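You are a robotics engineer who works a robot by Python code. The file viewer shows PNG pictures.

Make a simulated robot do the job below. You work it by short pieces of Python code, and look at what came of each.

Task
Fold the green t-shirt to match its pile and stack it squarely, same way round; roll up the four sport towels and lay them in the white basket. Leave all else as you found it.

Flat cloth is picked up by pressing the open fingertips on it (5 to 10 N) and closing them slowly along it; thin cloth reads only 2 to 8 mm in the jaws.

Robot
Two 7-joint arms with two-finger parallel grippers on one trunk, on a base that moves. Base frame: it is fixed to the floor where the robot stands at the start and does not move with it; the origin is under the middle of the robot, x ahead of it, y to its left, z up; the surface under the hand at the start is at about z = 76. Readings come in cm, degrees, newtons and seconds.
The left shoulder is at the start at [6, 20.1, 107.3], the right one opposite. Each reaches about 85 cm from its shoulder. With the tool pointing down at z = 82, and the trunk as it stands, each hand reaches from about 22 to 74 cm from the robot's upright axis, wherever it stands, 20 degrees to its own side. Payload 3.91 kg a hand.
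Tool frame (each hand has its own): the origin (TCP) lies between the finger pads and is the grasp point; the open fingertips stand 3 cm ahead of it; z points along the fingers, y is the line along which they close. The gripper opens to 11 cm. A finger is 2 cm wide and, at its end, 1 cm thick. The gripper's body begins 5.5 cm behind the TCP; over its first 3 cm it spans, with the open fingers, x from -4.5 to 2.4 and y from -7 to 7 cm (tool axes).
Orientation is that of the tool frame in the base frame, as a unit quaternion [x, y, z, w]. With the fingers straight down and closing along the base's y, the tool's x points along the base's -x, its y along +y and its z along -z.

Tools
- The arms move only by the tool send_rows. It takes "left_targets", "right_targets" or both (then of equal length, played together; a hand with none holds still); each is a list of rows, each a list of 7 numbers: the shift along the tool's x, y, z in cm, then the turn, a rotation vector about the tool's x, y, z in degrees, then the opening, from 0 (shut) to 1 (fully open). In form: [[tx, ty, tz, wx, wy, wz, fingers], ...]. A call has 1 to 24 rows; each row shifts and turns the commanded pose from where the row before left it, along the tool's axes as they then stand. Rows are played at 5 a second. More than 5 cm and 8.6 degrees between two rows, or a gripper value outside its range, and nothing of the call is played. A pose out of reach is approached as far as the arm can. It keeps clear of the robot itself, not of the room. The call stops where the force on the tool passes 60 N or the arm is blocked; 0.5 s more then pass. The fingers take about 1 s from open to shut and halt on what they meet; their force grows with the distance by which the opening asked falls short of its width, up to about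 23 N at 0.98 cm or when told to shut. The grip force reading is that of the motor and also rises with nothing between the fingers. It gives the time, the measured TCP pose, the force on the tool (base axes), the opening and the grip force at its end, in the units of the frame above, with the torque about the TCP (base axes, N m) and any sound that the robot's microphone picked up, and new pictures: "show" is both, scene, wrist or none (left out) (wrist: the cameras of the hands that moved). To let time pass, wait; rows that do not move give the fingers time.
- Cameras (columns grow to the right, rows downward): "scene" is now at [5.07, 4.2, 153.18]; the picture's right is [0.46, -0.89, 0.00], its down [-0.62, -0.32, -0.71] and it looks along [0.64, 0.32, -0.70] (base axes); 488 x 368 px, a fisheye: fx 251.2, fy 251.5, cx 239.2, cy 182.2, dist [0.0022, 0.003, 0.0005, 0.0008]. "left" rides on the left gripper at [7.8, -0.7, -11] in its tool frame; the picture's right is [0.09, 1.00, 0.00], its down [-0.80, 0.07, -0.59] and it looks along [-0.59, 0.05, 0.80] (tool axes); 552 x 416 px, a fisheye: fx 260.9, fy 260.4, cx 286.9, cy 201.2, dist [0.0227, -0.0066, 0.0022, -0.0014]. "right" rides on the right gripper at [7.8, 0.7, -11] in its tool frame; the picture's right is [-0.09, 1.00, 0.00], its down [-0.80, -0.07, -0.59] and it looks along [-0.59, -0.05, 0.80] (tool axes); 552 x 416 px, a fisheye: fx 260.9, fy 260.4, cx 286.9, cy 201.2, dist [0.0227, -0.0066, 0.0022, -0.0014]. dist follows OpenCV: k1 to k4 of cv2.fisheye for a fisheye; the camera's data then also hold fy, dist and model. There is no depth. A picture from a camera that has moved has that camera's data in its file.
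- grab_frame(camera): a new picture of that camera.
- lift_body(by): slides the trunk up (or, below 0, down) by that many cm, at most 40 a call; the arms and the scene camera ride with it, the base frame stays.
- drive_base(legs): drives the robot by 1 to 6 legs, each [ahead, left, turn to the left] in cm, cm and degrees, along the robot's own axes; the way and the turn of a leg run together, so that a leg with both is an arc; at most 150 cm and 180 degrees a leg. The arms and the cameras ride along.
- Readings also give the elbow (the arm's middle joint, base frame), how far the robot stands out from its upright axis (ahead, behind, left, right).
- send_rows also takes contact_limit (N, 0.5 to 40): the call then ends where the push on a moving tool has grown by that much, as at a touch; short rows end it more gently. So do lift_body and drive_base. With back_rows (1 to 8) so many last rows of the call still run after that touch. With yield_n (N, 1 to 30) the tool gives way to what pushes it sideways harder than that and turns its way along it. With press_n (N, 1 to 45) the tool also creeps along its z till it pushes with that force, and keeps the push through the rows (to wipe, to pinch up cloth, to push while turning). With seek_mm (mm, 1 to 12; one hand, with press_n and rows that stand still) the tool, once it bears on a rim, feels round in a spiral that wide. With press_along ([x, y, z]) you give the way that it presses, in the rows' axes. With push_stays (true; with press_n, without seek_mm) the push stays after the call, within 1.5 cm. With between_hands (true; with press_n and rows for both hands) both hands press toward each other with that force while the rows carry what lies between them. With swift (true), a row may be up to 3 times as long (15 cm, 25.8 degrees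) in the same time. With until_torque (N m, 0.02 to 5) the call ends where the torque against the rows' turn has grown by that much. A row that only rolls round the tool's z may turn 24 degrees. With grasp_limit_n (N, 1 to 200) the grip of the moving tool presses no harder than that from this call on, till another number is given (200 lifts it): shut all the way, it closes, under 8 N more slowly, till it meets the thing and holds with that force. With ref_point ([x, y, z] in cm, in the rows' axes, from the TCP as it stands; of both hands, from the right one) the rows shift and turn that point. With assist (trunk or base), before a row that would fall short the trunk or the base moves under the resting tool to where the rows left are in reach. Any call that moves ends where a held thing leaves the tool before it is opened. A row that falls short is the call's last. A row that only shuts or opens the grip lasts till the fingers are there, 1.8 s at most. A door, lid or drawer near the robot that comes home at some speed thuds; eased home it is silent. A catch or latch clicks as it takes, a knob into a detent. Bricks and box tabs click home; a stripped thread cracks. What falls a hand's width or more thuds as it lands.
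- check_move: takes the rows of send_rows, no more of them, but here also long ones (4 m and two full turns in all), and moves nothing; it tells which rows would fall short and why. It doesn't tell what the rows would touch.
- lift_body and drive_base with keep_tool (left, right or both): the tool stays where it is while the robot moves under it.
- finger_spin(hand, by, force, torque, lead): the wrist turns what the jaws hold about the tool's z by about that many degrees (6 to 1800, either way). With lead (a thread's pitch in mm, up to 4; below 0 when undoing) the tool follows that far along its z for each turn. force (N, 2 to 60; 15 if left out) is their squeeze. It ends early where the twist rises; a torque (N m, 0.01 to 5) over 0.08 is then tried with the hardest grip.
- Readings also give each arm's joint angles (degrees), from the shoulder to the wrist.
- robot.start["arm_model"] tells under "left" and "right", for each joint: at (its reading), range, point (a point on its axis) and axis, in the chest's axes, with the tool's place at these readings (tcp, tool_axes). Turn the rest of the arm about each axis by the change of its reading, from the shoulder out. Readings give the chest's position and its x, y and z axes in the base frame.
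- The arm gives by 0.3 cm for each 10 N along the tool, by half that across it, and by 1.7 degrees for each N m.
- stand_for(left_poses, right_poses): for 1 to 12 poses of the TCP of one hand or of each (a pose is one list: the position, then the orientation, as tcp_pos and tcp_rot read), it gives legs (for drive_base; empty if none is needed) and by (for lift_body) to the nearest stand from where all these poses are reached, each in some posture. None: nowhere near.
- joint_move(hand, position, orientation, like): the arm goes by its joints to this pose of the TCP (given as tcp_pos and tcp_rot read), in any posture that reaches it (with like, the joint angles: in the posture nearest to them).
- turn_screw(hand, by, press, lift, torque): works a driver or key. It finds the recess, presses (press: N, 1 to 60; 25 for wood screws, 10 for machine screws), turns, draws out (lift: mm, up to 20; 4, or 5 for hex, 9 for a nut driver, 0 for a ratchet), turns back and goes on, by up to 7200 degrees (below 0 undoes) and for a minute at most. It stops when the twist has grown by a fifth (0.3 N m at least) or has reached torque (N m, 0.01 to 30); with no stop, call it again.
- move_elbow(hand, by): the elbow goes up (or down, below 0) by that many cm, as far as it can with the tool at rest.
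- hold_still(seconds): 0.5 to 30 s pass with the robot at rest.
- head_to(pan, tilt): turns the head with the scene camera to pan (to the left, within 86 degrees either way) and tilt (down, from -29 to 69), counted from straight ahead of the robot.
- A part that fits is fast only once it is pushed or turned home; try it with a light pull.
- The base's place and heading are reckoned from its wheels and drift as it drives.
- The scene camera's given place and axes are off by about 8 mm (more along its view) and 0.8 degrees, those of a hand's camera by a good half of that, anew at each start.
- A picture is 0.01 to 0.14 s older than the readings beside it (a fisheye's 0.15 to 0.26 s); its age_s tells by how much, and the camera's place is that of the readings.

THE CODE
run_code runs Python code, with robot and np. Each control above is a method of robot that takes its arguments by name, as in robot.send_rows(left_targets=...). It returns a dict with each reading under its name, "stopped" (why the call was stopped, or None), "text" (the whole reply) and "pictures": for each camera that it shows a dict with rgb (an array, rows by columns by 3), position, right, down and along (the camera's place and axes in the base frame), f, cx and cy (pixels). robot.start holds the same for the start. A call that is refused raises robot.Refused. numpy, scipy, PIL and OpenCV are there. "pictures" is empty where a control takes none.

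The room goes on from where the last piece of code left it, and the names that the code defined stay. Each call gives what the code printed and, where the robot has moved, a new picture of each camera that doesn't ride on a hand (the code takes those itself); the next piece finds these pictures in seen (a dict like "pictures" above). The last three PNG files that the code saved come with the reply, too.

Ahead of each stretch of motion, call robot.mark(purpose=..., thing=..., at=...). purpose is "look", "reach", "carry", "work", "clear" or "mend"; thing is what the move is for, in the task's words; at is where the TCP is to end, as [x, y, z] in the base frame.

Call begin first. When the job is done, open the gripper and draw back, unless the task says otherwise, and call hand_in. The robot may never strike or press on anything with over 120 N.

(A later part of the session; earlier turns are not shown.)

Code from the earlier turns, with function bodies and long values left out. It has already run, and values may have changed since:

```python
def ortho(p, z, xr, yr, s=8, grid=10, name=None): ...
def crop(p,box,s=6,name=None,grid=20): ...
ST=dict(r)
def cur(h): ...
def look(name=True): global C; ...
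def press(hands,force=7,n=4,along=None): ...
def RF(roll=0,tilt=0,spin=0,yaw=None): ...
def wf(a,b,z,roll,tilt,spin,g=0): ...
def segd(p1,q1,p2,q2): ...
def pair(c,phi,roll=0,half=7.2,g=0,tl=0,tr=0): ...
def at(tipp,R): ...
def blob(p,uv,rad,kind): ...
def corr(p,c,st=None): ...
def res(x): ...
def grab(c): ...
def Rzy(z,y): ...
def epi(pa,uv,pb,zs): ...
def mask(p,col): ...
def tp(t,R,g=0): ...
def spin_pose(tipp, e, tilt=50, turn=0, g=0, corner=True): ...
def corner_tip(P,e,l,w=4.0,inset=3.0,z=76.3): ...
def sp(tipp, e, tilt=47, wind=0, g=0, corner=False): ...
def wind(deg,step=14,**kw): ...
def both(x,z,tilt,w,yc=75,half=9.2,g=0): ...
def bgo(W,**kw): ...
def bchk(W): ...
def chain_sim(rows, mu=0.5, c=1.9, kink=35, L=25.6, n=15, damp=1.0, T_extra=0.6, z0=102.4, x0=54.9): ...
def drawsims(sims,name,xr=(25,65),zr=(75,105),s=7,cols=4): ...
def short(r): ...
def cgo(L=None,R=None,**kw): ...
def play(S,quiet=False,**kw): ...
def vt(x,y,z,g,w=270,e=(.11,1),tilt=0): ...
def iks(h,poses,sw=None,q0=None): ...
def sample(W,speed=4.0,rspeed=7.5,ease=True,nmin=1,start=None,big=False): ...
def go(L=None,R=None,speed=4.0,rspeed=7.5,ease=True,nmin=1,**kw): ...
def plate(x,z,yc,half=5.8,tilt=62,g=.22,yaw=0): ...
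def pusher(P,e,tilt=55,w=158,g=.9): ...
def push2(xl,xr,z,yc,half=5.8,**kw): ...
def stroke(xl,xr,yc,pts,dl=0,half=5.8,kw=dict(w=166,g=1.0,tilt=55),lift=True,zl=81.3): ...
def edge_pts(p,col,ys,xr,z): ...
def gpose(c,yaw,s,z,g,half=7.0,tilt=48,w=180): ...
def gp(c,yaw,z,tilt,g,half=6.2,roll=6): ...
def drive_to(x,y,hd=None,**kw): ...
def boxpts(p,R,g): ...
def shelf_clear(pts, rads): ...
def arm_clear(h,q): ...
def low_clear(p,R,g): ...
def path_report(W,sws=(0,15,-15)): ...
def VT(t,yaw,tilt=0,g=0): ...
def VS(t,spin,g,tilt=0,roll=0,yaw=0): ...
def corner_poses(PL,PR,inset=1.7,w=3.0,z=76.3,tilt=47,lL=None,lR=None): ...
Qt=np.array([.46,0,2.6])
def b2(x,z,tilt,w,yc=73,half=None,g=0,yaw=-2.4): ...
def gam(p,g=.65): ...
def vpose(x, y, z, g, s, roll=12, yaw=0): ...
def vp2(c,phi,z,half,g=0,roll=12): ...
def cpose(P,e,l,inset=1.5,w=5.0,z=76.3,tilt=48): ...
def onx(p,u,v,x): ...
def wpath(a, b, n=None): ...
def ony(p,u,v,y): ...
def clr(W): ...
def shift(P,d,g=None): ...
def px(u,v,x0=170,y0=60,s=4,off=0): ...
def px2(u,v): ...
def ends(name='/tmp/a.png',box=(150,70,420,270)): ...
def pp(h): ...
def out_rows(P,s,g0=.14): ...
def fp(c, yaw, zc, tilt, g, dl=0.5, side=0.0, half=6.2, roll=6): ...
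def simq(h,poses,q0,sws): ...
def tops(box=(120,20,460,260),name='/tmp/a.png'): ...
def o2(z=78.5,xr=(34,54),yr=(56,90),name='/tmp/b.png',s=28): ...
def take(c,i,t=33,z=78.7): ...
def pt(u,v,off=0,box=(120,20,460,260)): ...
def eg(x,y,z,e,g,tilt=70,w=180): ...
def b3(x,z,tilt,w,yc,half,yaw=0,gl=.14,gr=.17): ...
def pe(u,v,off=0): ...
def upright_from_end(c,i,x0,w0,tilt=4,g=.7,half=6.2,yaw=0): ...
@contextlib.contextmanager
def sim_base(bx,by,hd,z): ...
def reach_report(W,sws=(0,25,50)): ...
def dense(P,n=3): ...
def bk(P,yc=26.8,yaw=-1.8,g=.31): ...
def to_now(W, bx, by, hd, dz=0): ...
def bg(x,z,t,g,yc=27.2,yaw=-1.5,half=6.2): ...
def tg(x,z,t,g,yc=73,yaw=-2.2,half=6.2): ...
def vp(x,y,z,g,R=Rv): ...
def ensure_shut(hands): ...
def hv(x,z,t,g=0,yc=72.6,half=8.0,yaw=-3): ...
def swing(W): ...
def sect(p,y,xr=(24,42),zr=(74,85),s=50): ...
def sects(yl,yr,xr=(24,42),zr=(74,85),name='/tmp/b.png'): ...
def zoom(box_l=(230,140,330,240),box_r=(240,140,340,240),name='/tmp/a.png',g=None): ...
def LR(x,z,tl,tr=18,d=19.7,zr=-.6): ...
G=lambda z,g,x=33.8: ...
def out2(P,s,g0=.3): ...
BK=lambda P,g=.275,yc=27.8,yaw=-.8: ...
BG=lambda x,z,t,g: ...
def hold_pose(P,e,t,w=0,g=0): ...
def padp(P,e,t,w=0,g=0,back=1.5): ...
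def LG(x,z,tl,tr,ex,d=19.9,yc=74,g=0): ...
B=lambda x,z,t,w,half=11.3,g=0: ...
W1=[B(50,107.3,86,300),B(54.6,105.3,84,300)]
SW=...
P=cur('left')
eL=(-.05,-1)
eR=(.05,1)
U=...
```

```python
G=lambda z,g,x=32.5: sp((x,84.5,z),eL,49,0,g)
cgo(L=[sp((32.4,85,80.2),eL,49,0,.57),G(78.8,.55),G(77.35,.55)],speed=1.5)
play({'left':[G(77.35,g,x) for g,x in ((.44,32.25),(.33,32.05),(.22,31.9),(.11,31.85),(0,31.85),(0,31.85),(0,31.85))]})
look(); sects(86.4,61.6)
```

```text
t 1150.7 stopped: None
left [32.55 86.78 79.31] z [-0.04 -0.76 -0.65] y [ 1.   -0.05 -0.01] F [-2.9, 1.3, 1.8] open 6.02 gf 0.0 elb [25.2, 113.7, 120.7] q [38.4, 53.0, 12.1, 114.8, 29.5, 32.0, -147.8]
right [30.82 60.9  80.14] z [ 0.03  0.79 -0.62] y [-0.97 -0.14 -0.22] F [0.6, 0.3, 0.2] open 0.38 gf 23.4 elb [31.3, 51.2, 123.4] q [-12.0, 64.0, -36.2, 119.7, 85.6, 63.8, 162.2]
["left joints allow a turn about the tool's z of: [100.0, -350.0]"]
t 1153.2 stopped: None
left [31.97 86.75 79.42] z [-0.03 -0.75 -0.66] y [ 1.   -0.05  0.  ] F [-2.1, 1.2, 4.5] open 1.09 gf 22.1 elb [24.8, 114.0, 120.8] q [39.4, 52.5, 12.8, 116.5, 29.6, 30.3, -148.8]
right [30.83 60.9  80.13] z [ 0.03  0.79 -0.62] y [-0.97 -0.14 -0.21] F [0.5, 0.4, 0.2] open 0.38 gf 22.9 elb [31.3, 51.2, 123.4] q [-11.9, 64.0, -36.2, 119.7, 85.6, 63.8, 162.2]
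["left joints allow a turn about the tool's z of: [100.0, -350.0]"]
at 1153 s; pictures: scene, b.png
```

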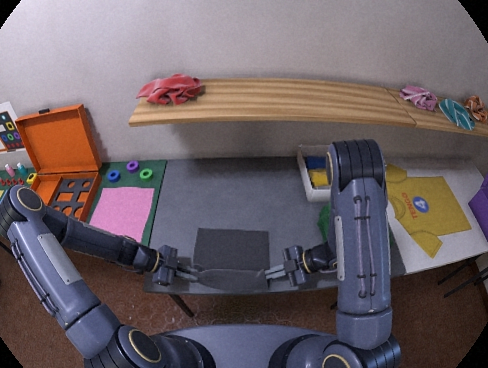

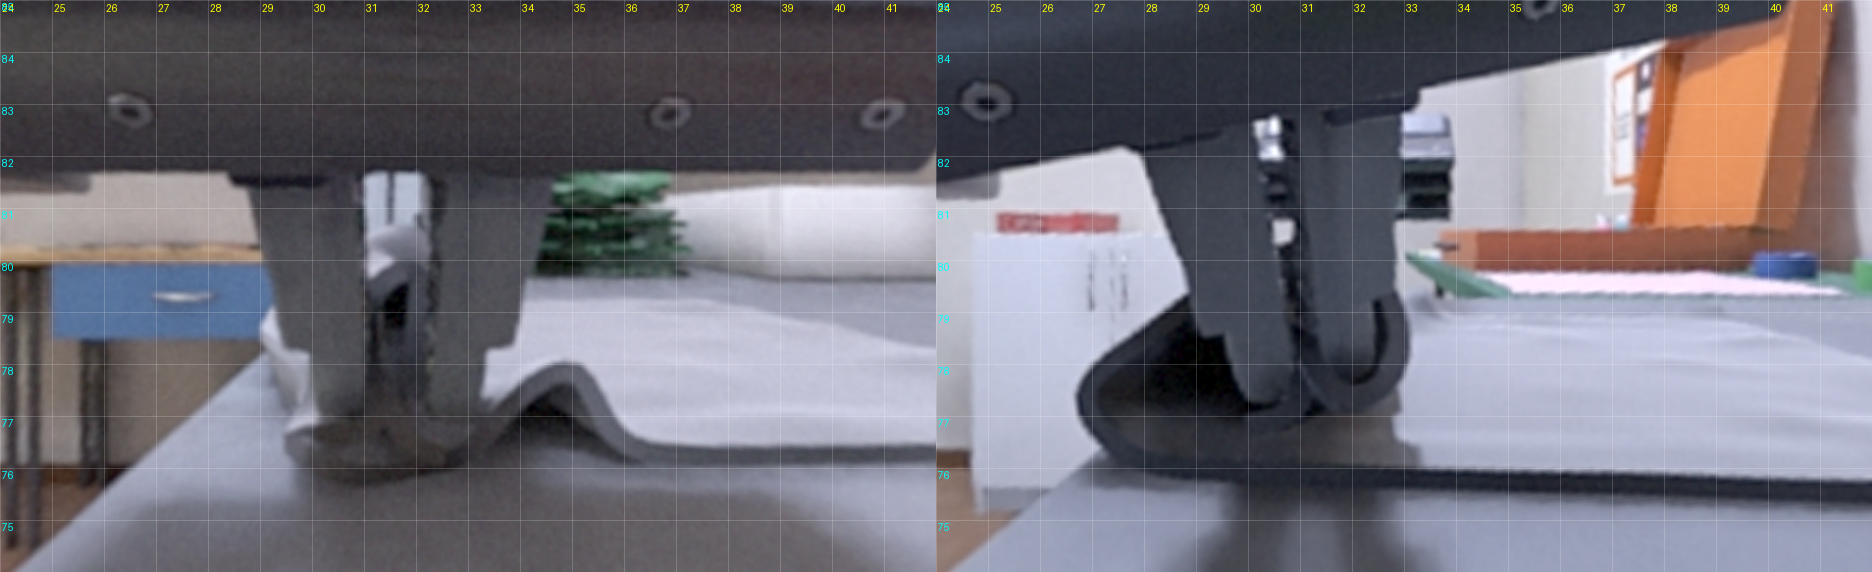

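```python
robot.mark(purpose='work',thing='grey sport towel',at=[30.3,60,83])
P=cur('right')
cgo(R=out_rows(P,-1),speed=1.6,ease=False)
U=[sp((30.6,57,82.3),eR,50,270,.4),sp((30.5,57.8,83),eR,50,180,.5),sp((30.4,59.3,83),eR,50,90,.56),sp((30.3,61,82.6),eR,49,25,.57),sp((30.3,62.4,81.6),eR,49,0,.57)]
cgo(R=U,rspeed=22)
look(); sects(86.4,61.4,(23,41)); ortho(gam(C['scene']),78,(22,56),(52,94),22,2,'/tmp/o.png')
```

```text
t 1154.6 stopped: None
left [31.94 86.68 79.41] z [-0.04 -0.75 -0.66] y [ 1.   -0.05  0.  ] F [-2.7, 0.3, 4.0] open 1.06 gf 21.3 elb [24.8, 114.0, 120.7] q [39.4, 52.6, 12.9, 116.5, 29.6, 30.3, -148.8]
right [30.71 55.24 82.53] z [ 0.03  0.78 -0.62] y [-0.97 -0.14 -0.21] F [0.6, 0.3, 0.1] open 3.33 gf 0.2 elb [30.0, 48.1, 125.2] q [-8.0, 58.6, -42.6, 118.5, 75.1, 68.4, 164.7]
["right joints allow a turn about the tool's z of: [10.0, -360.0]"]
t 1158.4 stopped: None
left [31.96 86.67 79.41] z [-0.04 -0.75 -0.66] y [ 1.   -0.05  0.  ] F [-3.4, 1.3, 4.2] open 1.06 gf 21.2 elb [24.8, 114.0, 120.8] q [39.3, 52.6, 12.8, 116.4, 29.6, 30.4, -148.6]
right [30.15 60.19 83.51] z [ 0.04  0.75 -0.66] y [-1.    0.04 -0.  ] F [0.4, 0.3, 0.4] open 6.21 gf 0.1 elb [22.6, 31.4, 124.4] q [29.3, 47.8, 13.4, 124.4, 44.9, 25.2, -152.9]
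["right joints allow a turn about the tool's z of: [350.0, -120.0]"]
at 1158 s; pictures: scene, b.png, o.png
```

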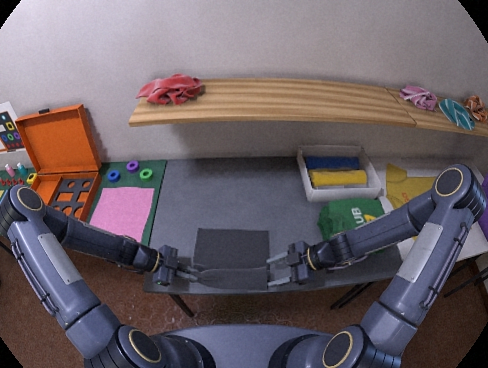

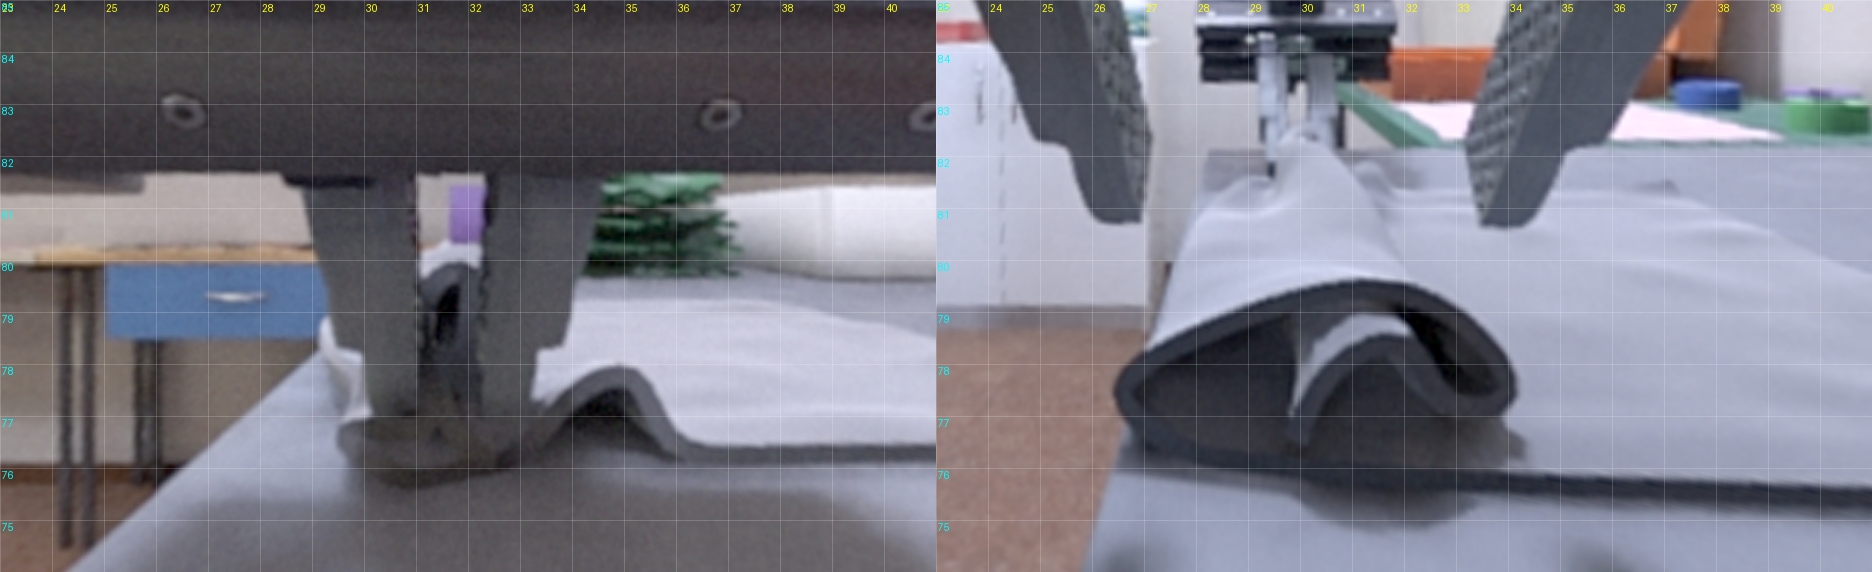

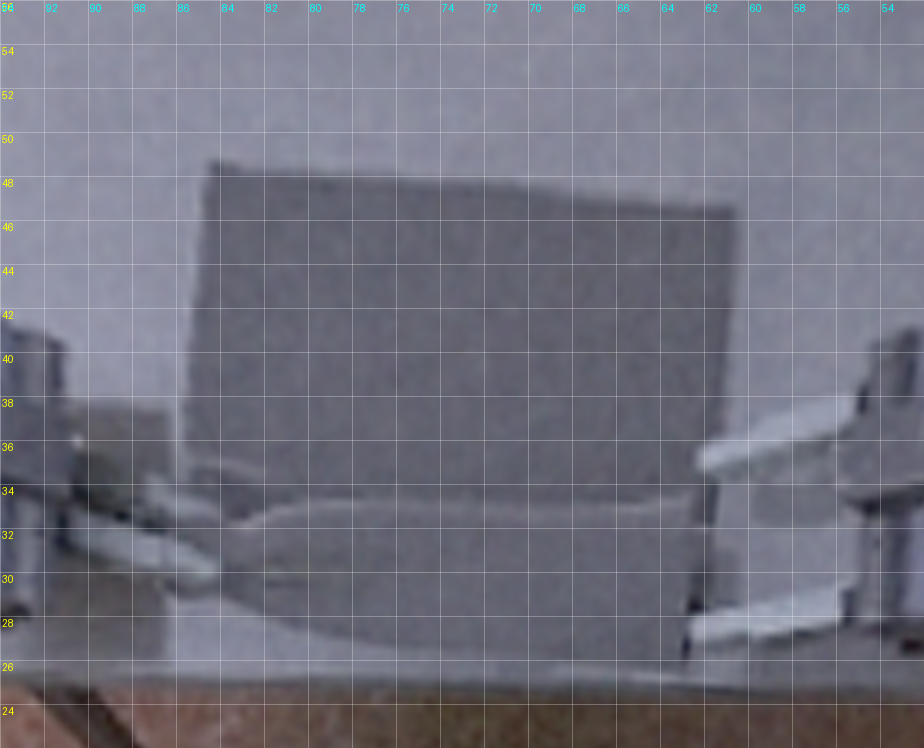

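```python
G=lambda z,g,x=31.6: sp((x,64.2,z),eR,49,0,g)
cgo(R=[sp((31.5,63.6,80.5),eR,49,0,.6),G(78.8,.585),G(77.4,.585)],speed=1.5)
play({'right':[G(77.4,g,x) for g,x in ((.47,31.3),(.35,31.0),(.23,30.8),(.11,30.7),(0,30.7),(0,30.7),(0,30.7))]})
look(); sects(86.4,62.2,(23,41))
for h in ('left','right'):
    p,R,g=cur(h); print(h,p+R.apply(Qt))
```

```text
t 1159.7 stopped: None
left [31.96 86.67 79.42] z [-0.04 -0.75 -0.66] y [ 1.   -0.05  0.  ] F [-3.4, 1.2, 4.1] open 1.06 gf 21.2 elb [24.9, 114.0, 120.8] q [39.3, 52.8, 12.8, 116.4, 29.5, 30.3, -148.7]
right [31.48 61.95 79.43] z [ 0.04  0.75 -0.66] y [-1.    0.05  0.  ] F [0.5, 0.4, 1.3] open 6.53 gf 0.2 elb [25.2, 30.5, 119.2] q [31.2, 57.9, 16.6, 119.4, 43.5, 19.3, -153.5]
["right joints allow a turn about the tool's z of: [350.0, -120.0]"]
t 1161.8 stopped: None
left [31.96 86.67 79.41] z [-0.04 -0.75 -0.66] y [ 1.   -0.05  0.  ] F [-3.6, 1.2, 4.4] open 1.06 gf 20.7 elb [24.8, 114.0, 120.8] q [39.3, 52.6, 12.8, 116.4, 29.6, 30.4, -148.6]
right [30.54 61.98 79.42] z [ 0.05  0.75 -0.66] y [-1.    0.06 -0.  ] F [0.9, 0.4, 4.2] open 0.99 gf 22.2 elb [24.3, 29.1, 118.3] q [34.8, 58.4, 19.8, 121.5, 39.7, 16.0, -151.2]
["right joints allow a turn about the tool's z of: [350.0, -120.0]"]
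left [31.88 85.01 77.36]
right [30.64 63.64 77.37]
at 1162 s; pictures: scene, b.png
```

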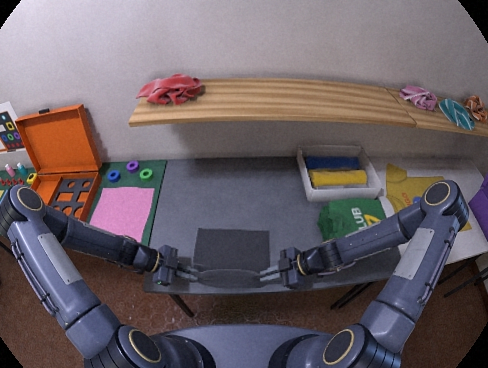

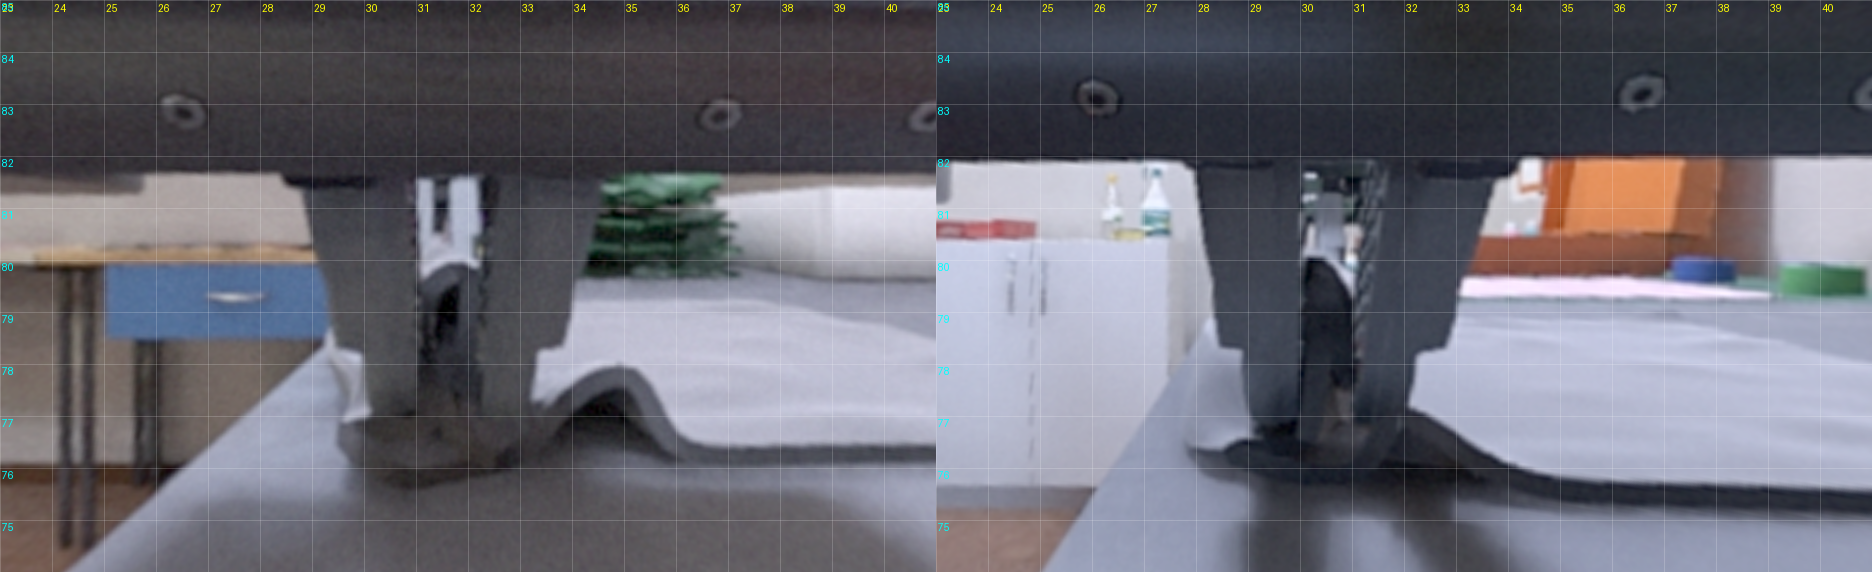

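```python
robot.mark(purpose='work',thing='grey sport towel',at=[37,87,101])
YC=74.3;YW=-2.4
B=lambda x,z,t,w,half=10.25,g=0: b2(x,z,t,w,YC,half,g,YW)
bgo([b2(31.5,80,52,0,YC,10.65,0,-3.1),B(33.3,88,65,0,10.5),B(37,100,82,0,10.28)])
look(); ends('/tmp/a.png',(100,20,460,290)); crop(gam(C['scene']),(150,170,330,310),6,'/tmp/b.png',10)
```

```text
t 1164.1 stopped: None
left [ 37.53  86.97 100.75] z [-0.04 -0.99 -0.14] y [ 1.   -0.04  0.  ] F [-3.8, 0.8, -0.4] open 0.86 gf 17.0 elb [18.6, 114.5, 127.0] q [46.1, 38.4, 25.9, 107.6, 42.0, 71.8, -138.2]
right [ 36.61  61.52 100.71] z [ 0.03  0.99 -0.14] y [-1.    0.03  0.01] F [-0.4, 1.8, -0.9] open 0.96 gf 21.1 elb [17.8, 28.3, 125.7] q [41.0, 42.2, 32.5, 113.1, 46.8, 58.0, -138.3]
["left joints allow a turn about the tool's z of: [120.0, -330.0]", "right joints allow a turn about the tool's z of: [330.0, -120.0]"]
at 1165 s; pictures: scene, a.png, b.png
```

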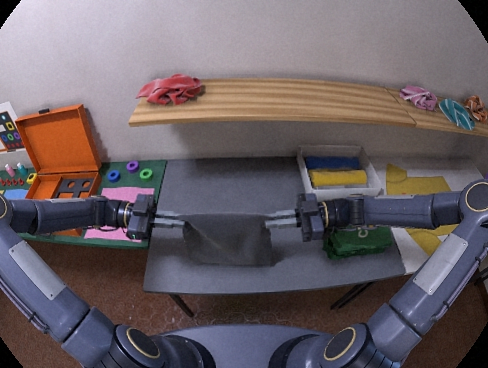

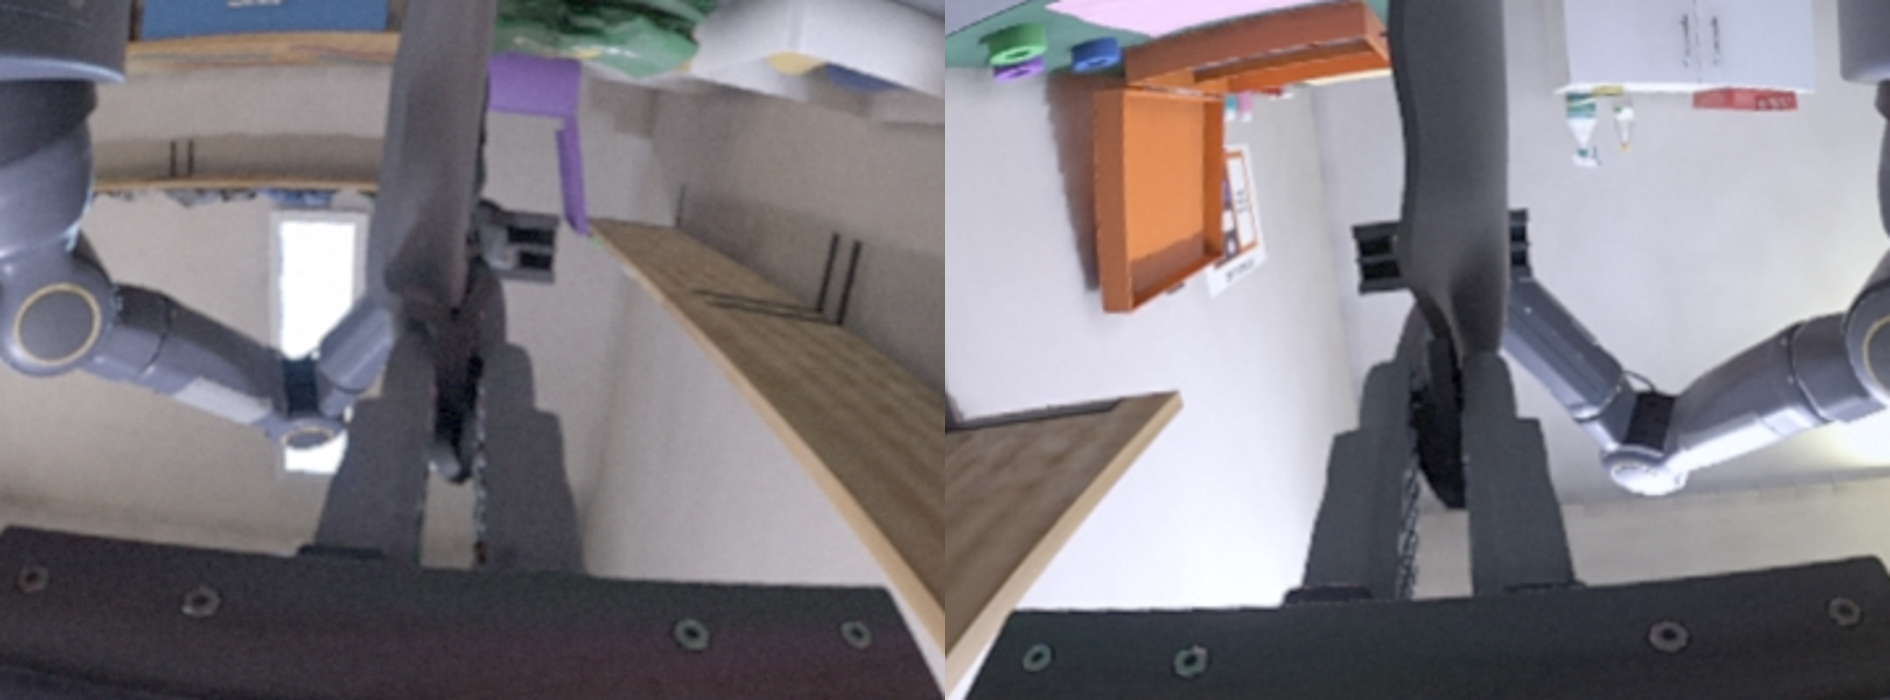

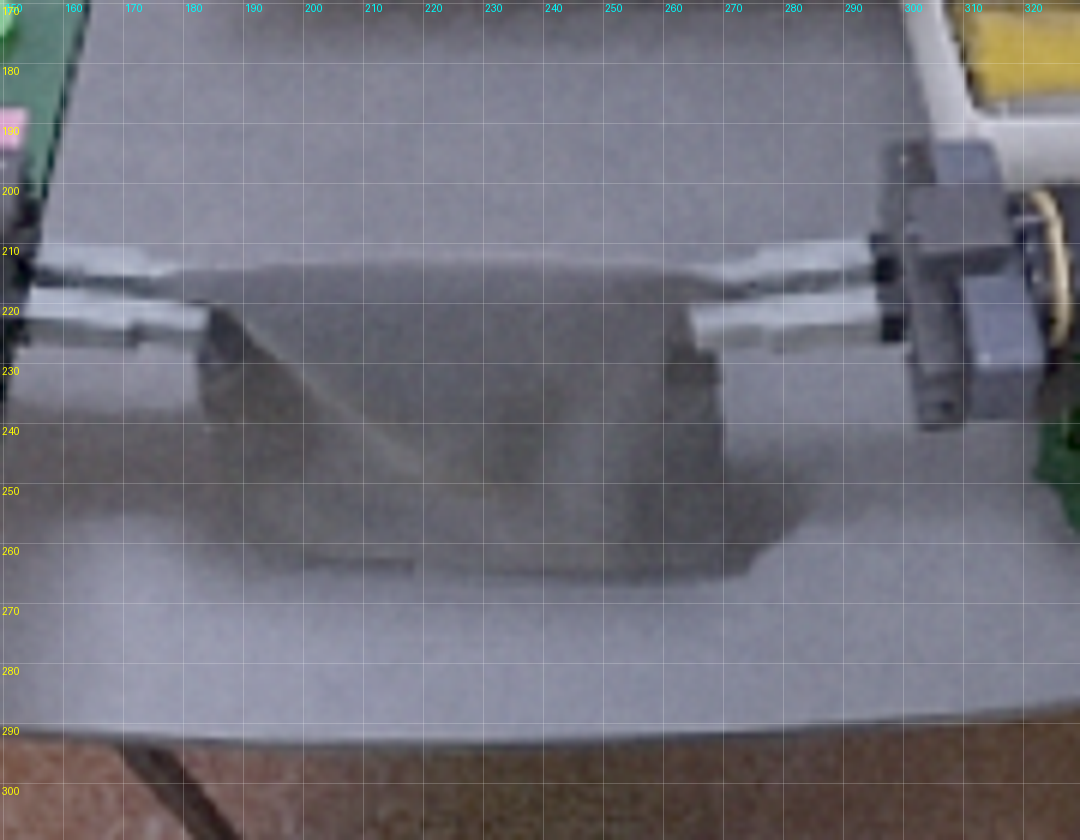

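```python
bgo([B(38,101,83,48,10.28),B(39,101,84,95,10.28),B(40,101,85,142,10.33),B(41.5,100.5,86,190,10.38)],rspeed=14)
look(); ends('/tmp/a.png',(100,20,460,290))
if abs(ST['right_wrist_force'][1])<7:
    bgo([B(44,100,86,230,10.38),B(46.5,99.3,86,271,10.38),B(49,98.5,86,312,10.38)],rspeed=14)
    look(); ends('/tmp/c.png',(100,20,460,290)); crop(gam(C['scene']),(150,150,330,290),6,'/tmp/b.png',10)
```

```text
t 1168.7 stopped: None
left [ 42.    87.27 100.23] z [-0.04 -1.   -0.07] y [-0.98  0.03  0.18] F [-4.0, -0.3, -0.3] open 0.8 gf 15.7 elb [25.1, 107.6, 127.6] q [22.1, 42.9, -4.3, 97.5, 57.8, 88.2, 44.1]
right [ 40.83  61.32 100.16] z [ 0.04  1.   -0.07] y [ 0.98 -0.05 -0.17] F [-0.2, 2.7, -0.8] open 0.9 gf 20.1 elb [23.2, 35.3, 127.5] q [18.7, 44.2, 4.4, 104.1, 62.8, 75.1, 42.0]
["left joints allow a turn about the tool's z of: [300.0, -130.0]", "right joints allow a turn about the tool's z of: [130.0, -310.0]"]
t 1174.6 stopped: None
left [49.2  87.35 98.92] z [-0.04 -1.   -0.07] y [ 0.66 -0.07  0.74] F [-3.9, 1.3, -0.1] open 0.77 gf 15.5 elb [30.3, 102.8, 124.3] q [11.7, 53.7, -17.9, 80.2, 68.1, 97.7, 170.1]
right [48.07 61.33 98.93] z [ 0.04  1.   -0.07] y [-0.67 -0.03 -0.74] F [-0.3, 1.1, -1.0] open 0.9 gf 20.1 elb [27.9, 40.4, 125.3] q [7.1, 53.0, -8.9, 87.2, 70.0, 84.2, 169.6]
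["left joints allow a turn about the tool's z of: [360.0, 0.0]", "right joints allow a turn about the tool's z of: [0.0, -360.0]"]
at 1177 s; pictures: scene, a.png, c.png, b.png
```

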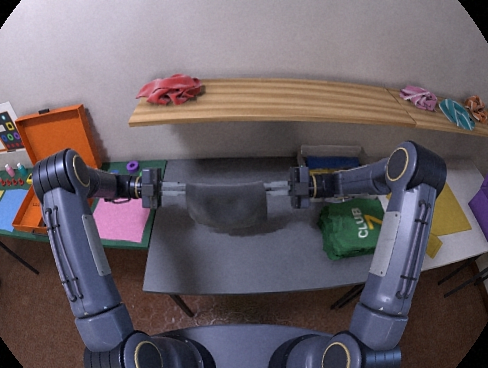

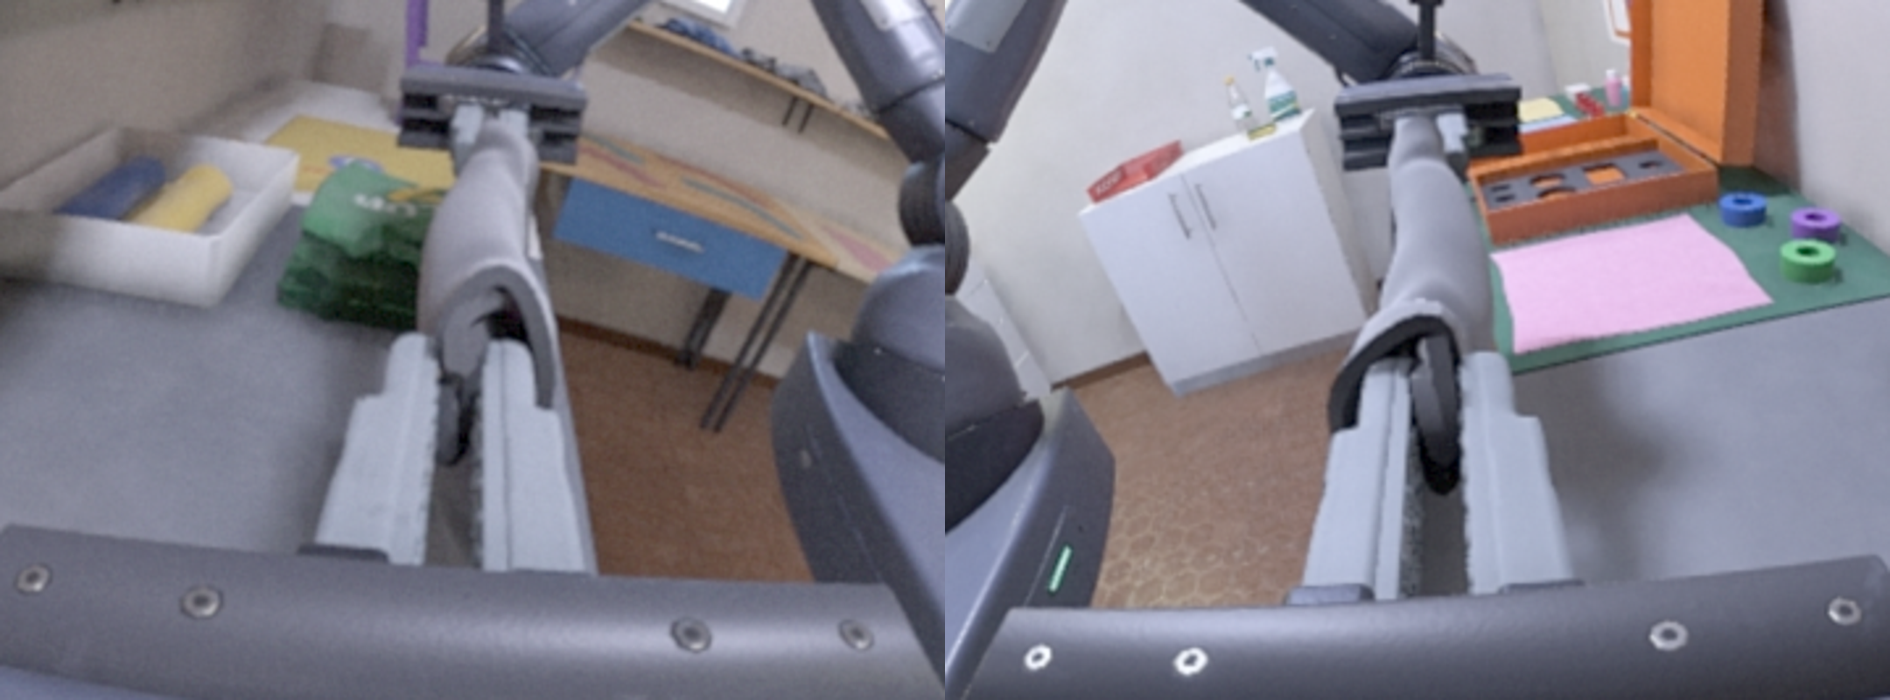

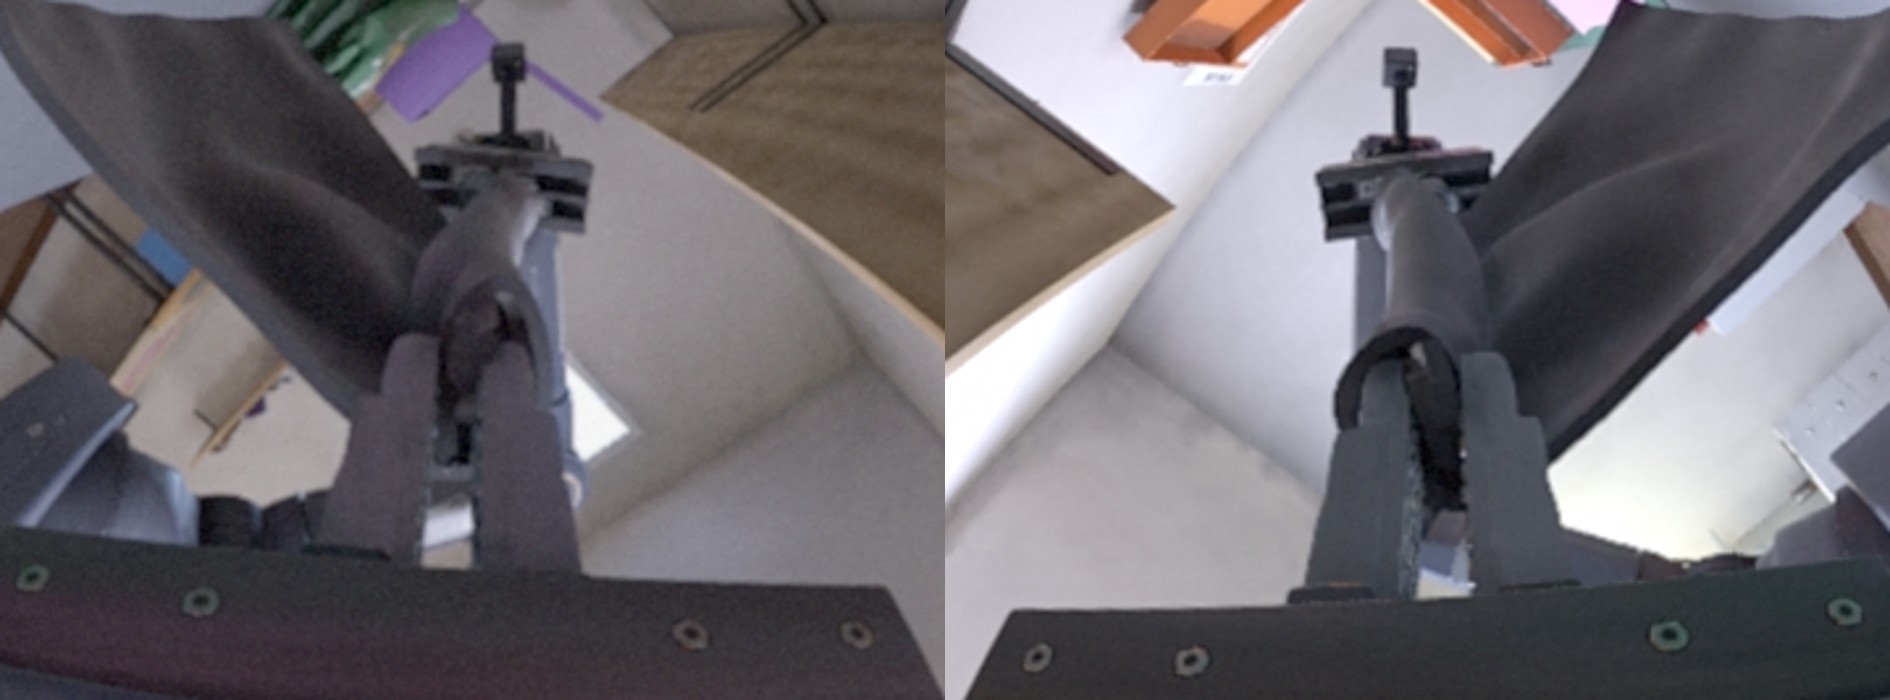

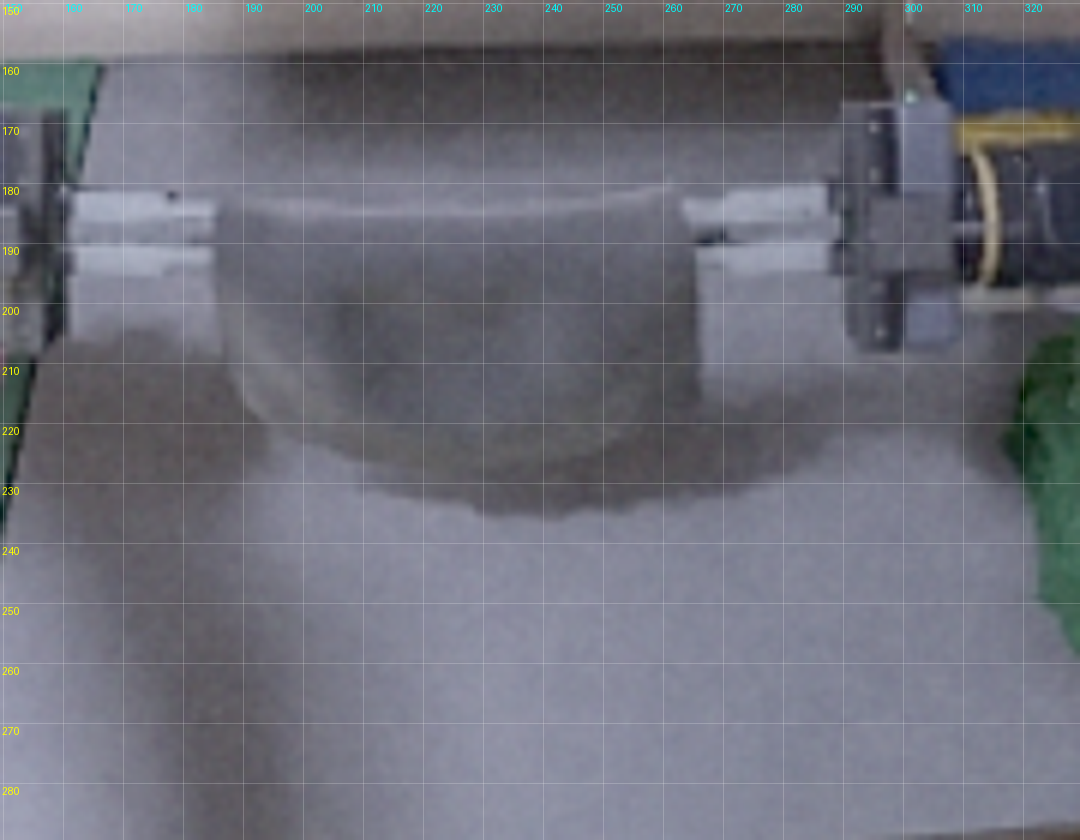

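```python
print(onx(C['scene'],230,228,46.5))
SW=[B(47.6,95,84,315,10.38),B(44.3,90.8,79,319,10.38),B(40.6,86.8,73,324,10.42),B(37.3,83.5,66,330,10.47),B(34.7,81,60,336,10.52),B(33.1,79.3,54,341,10.56),B(32.5,78.4,50,345,10.56)]
print(bchk(SW)['text']); swing(SW)
look(); sects(85.8,62.6,(25,45)); ortho(gam(C['scene']),77,(22,56),(52,94),22,2,'/tmp/o.png')
```

```text
[46.5  73.37 80.8 ]
every row is in reach
every row is in reach
t 1179.0 stopped: None
left [32.84 86.64 80.53] z [-0.04 -0.77 -0.64] y [ 0.96 -0.21  0.2 ] F [-1.7, -0.4, 2.6] open 0.8 gf 15.8 elb [31.7, 97.4, 124.6] q [0.8, 56.7, -32.7, 115.5, 70.0, 59.4, 168.3]
right [31.86 62.09 80.44] z [ 0.03  0.77 -0.64] y [-0.97 -0.13 -0.2 ] F [0.6, 1.8, 0.5] open 0.9 gf 20.2 elb [29.7, 45.3, 124.8] q [-2.4, 57.4, -20.9, 119.2, 79.1, 48.2, 168.0]
["left joints allow a turn about the tool's z of: [360.0, 0.0]", "right joints allow a turn about the tool's z of: [0.0, -360.0]"]
at 1179 s; pictures: scene, b.png, o.png
```

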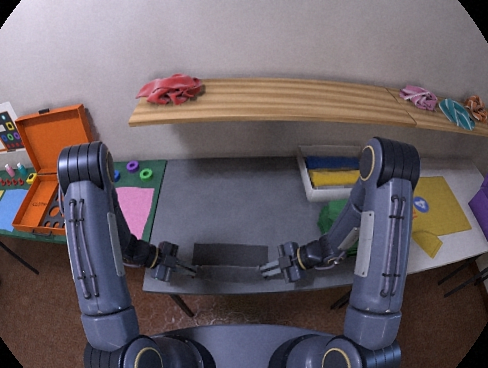

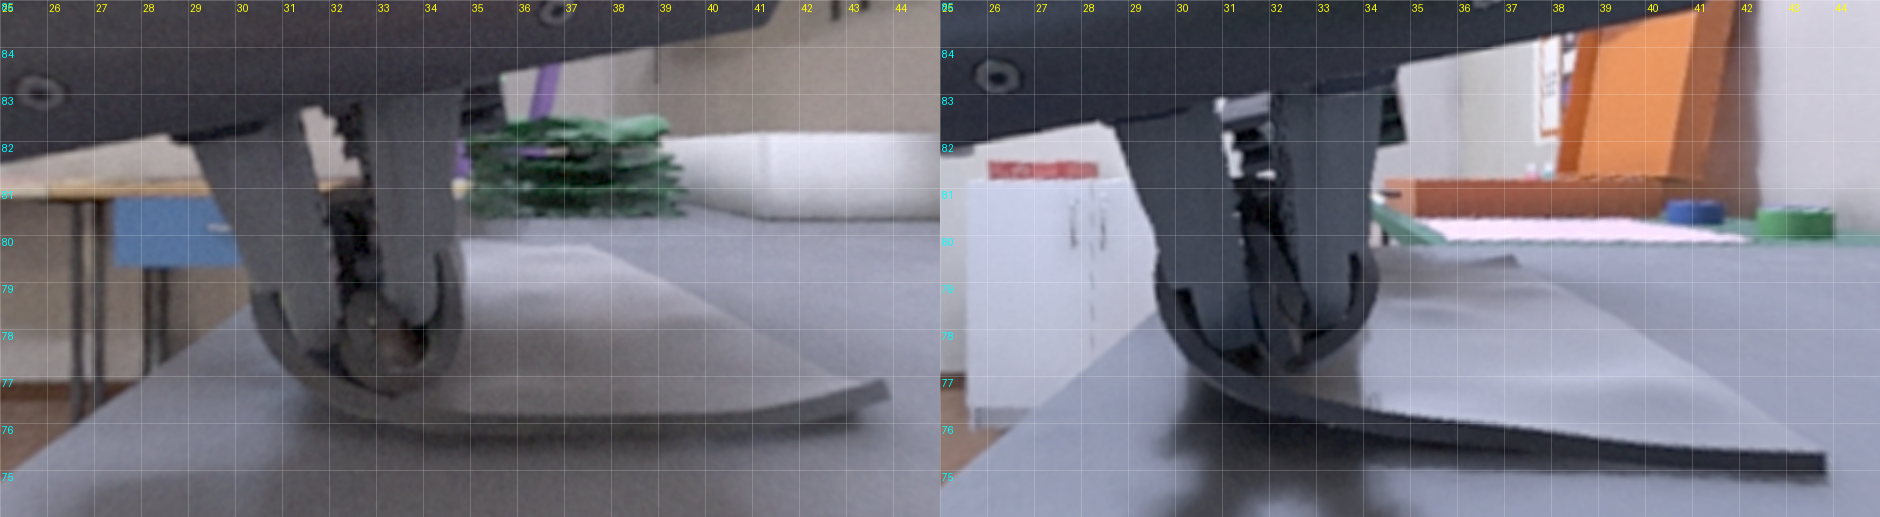

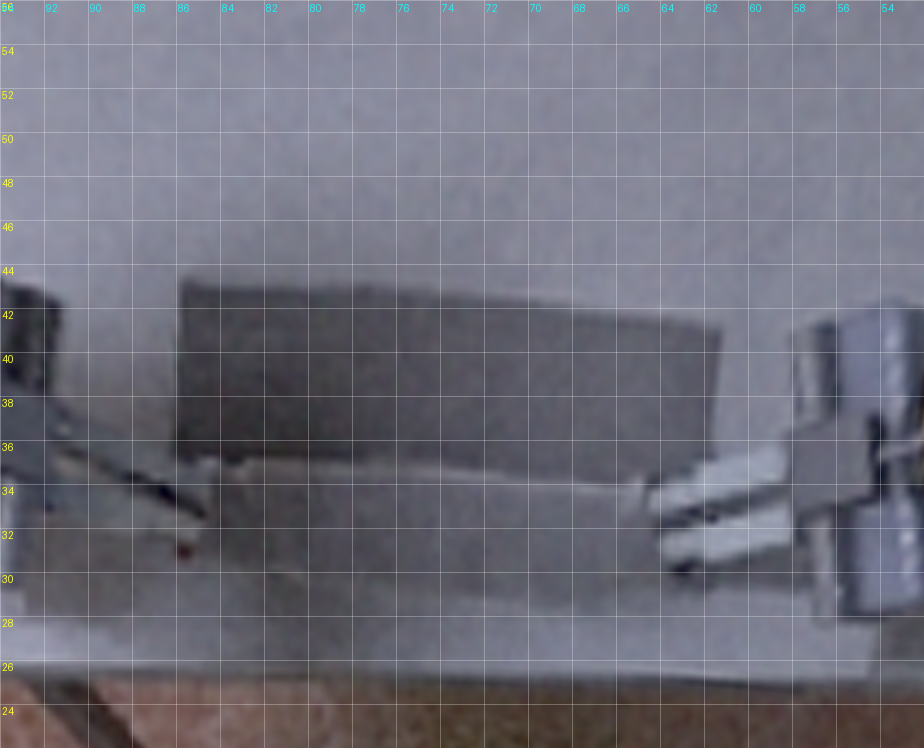

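```python
robot.mark(purpose='work',thing='grey sport towel',at=[32.5,88,83])
P=cur('left')
cgo(L=out_rows(P,1,.14),speed=1.6,ease=False)
U=[sp((32.8,90.8,82.6),eL,50,270,.42),sp((32.7,90.2,83.3),eL,50,180,.55),sp((32.6,89,83.4),eL,50,90,.66),sp((32.5,87.3,83),eL,50,25,.7),sp((32.4,86,82),eL,51,0,.7)]
cgo(L=U,rspeed=22)
look(); sects(86.3,62.6,(25,45)); ortho(gam(C['scene']),78,(22,56),(52,94),22,2,'/tmp/o.png')
```

```text
t 1180.6 stopped: None
left [33.04 92.23 82.93] z [-0.04 -0.76 -0.65] y [ 0.96 -0.21  0.19] F [-2.2, 1.5, -0.1] open 3.3 gf 0.1 elb [30.1, 99.5, 126.2] q [3.8, 52.1, -38.5, 112.6, 61.2, 65.7, 171.5]
right [31.9  62.06 80.49] z [ 0.03  0.77 -0.64] y [-0.97 -0.13 -0.2 ] F [0.5, 0.2, 0.3] open 0.9 gf 19.8 elb [29.7, 45.3, 124.9] q [-2.4, 57.3, -20.9, 119.2, 78.9, 48.3, 168.1]
["left joints allow a turn about the tool's z of: [360.0, 0.0]"]
t 1184.6 stopped: None
left [32.57 88.41 83.93] z [-0.04 -0.78 -0.63] y [ 1.   -0.05  0.01] F [-2.5, 1.6, 0.2] open 7.78 gf 0.1 elb [18.3, 119.3, 119.9] q [57.6, 50.7, 35.2, 116.9, 0.2, 34.9, -120.6]
right [31.89 62.09 80.5 ] z [ 0.03  0.77 -0.64] y [-0.97 -0.13 -0.2 ] F [0.5, 0.0, 0.3] open 0.9 gf 19.8 elb [29.7, 45.3, 124.8] q [-2.3, 57.4, -20.9, 119.1, 78.9, 48.3, 168.1]
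["left joints allow a turn about the tool's z of: [110.0, -350.0]"]
at 1185 s; pictures: scene, b.png, o.png
```

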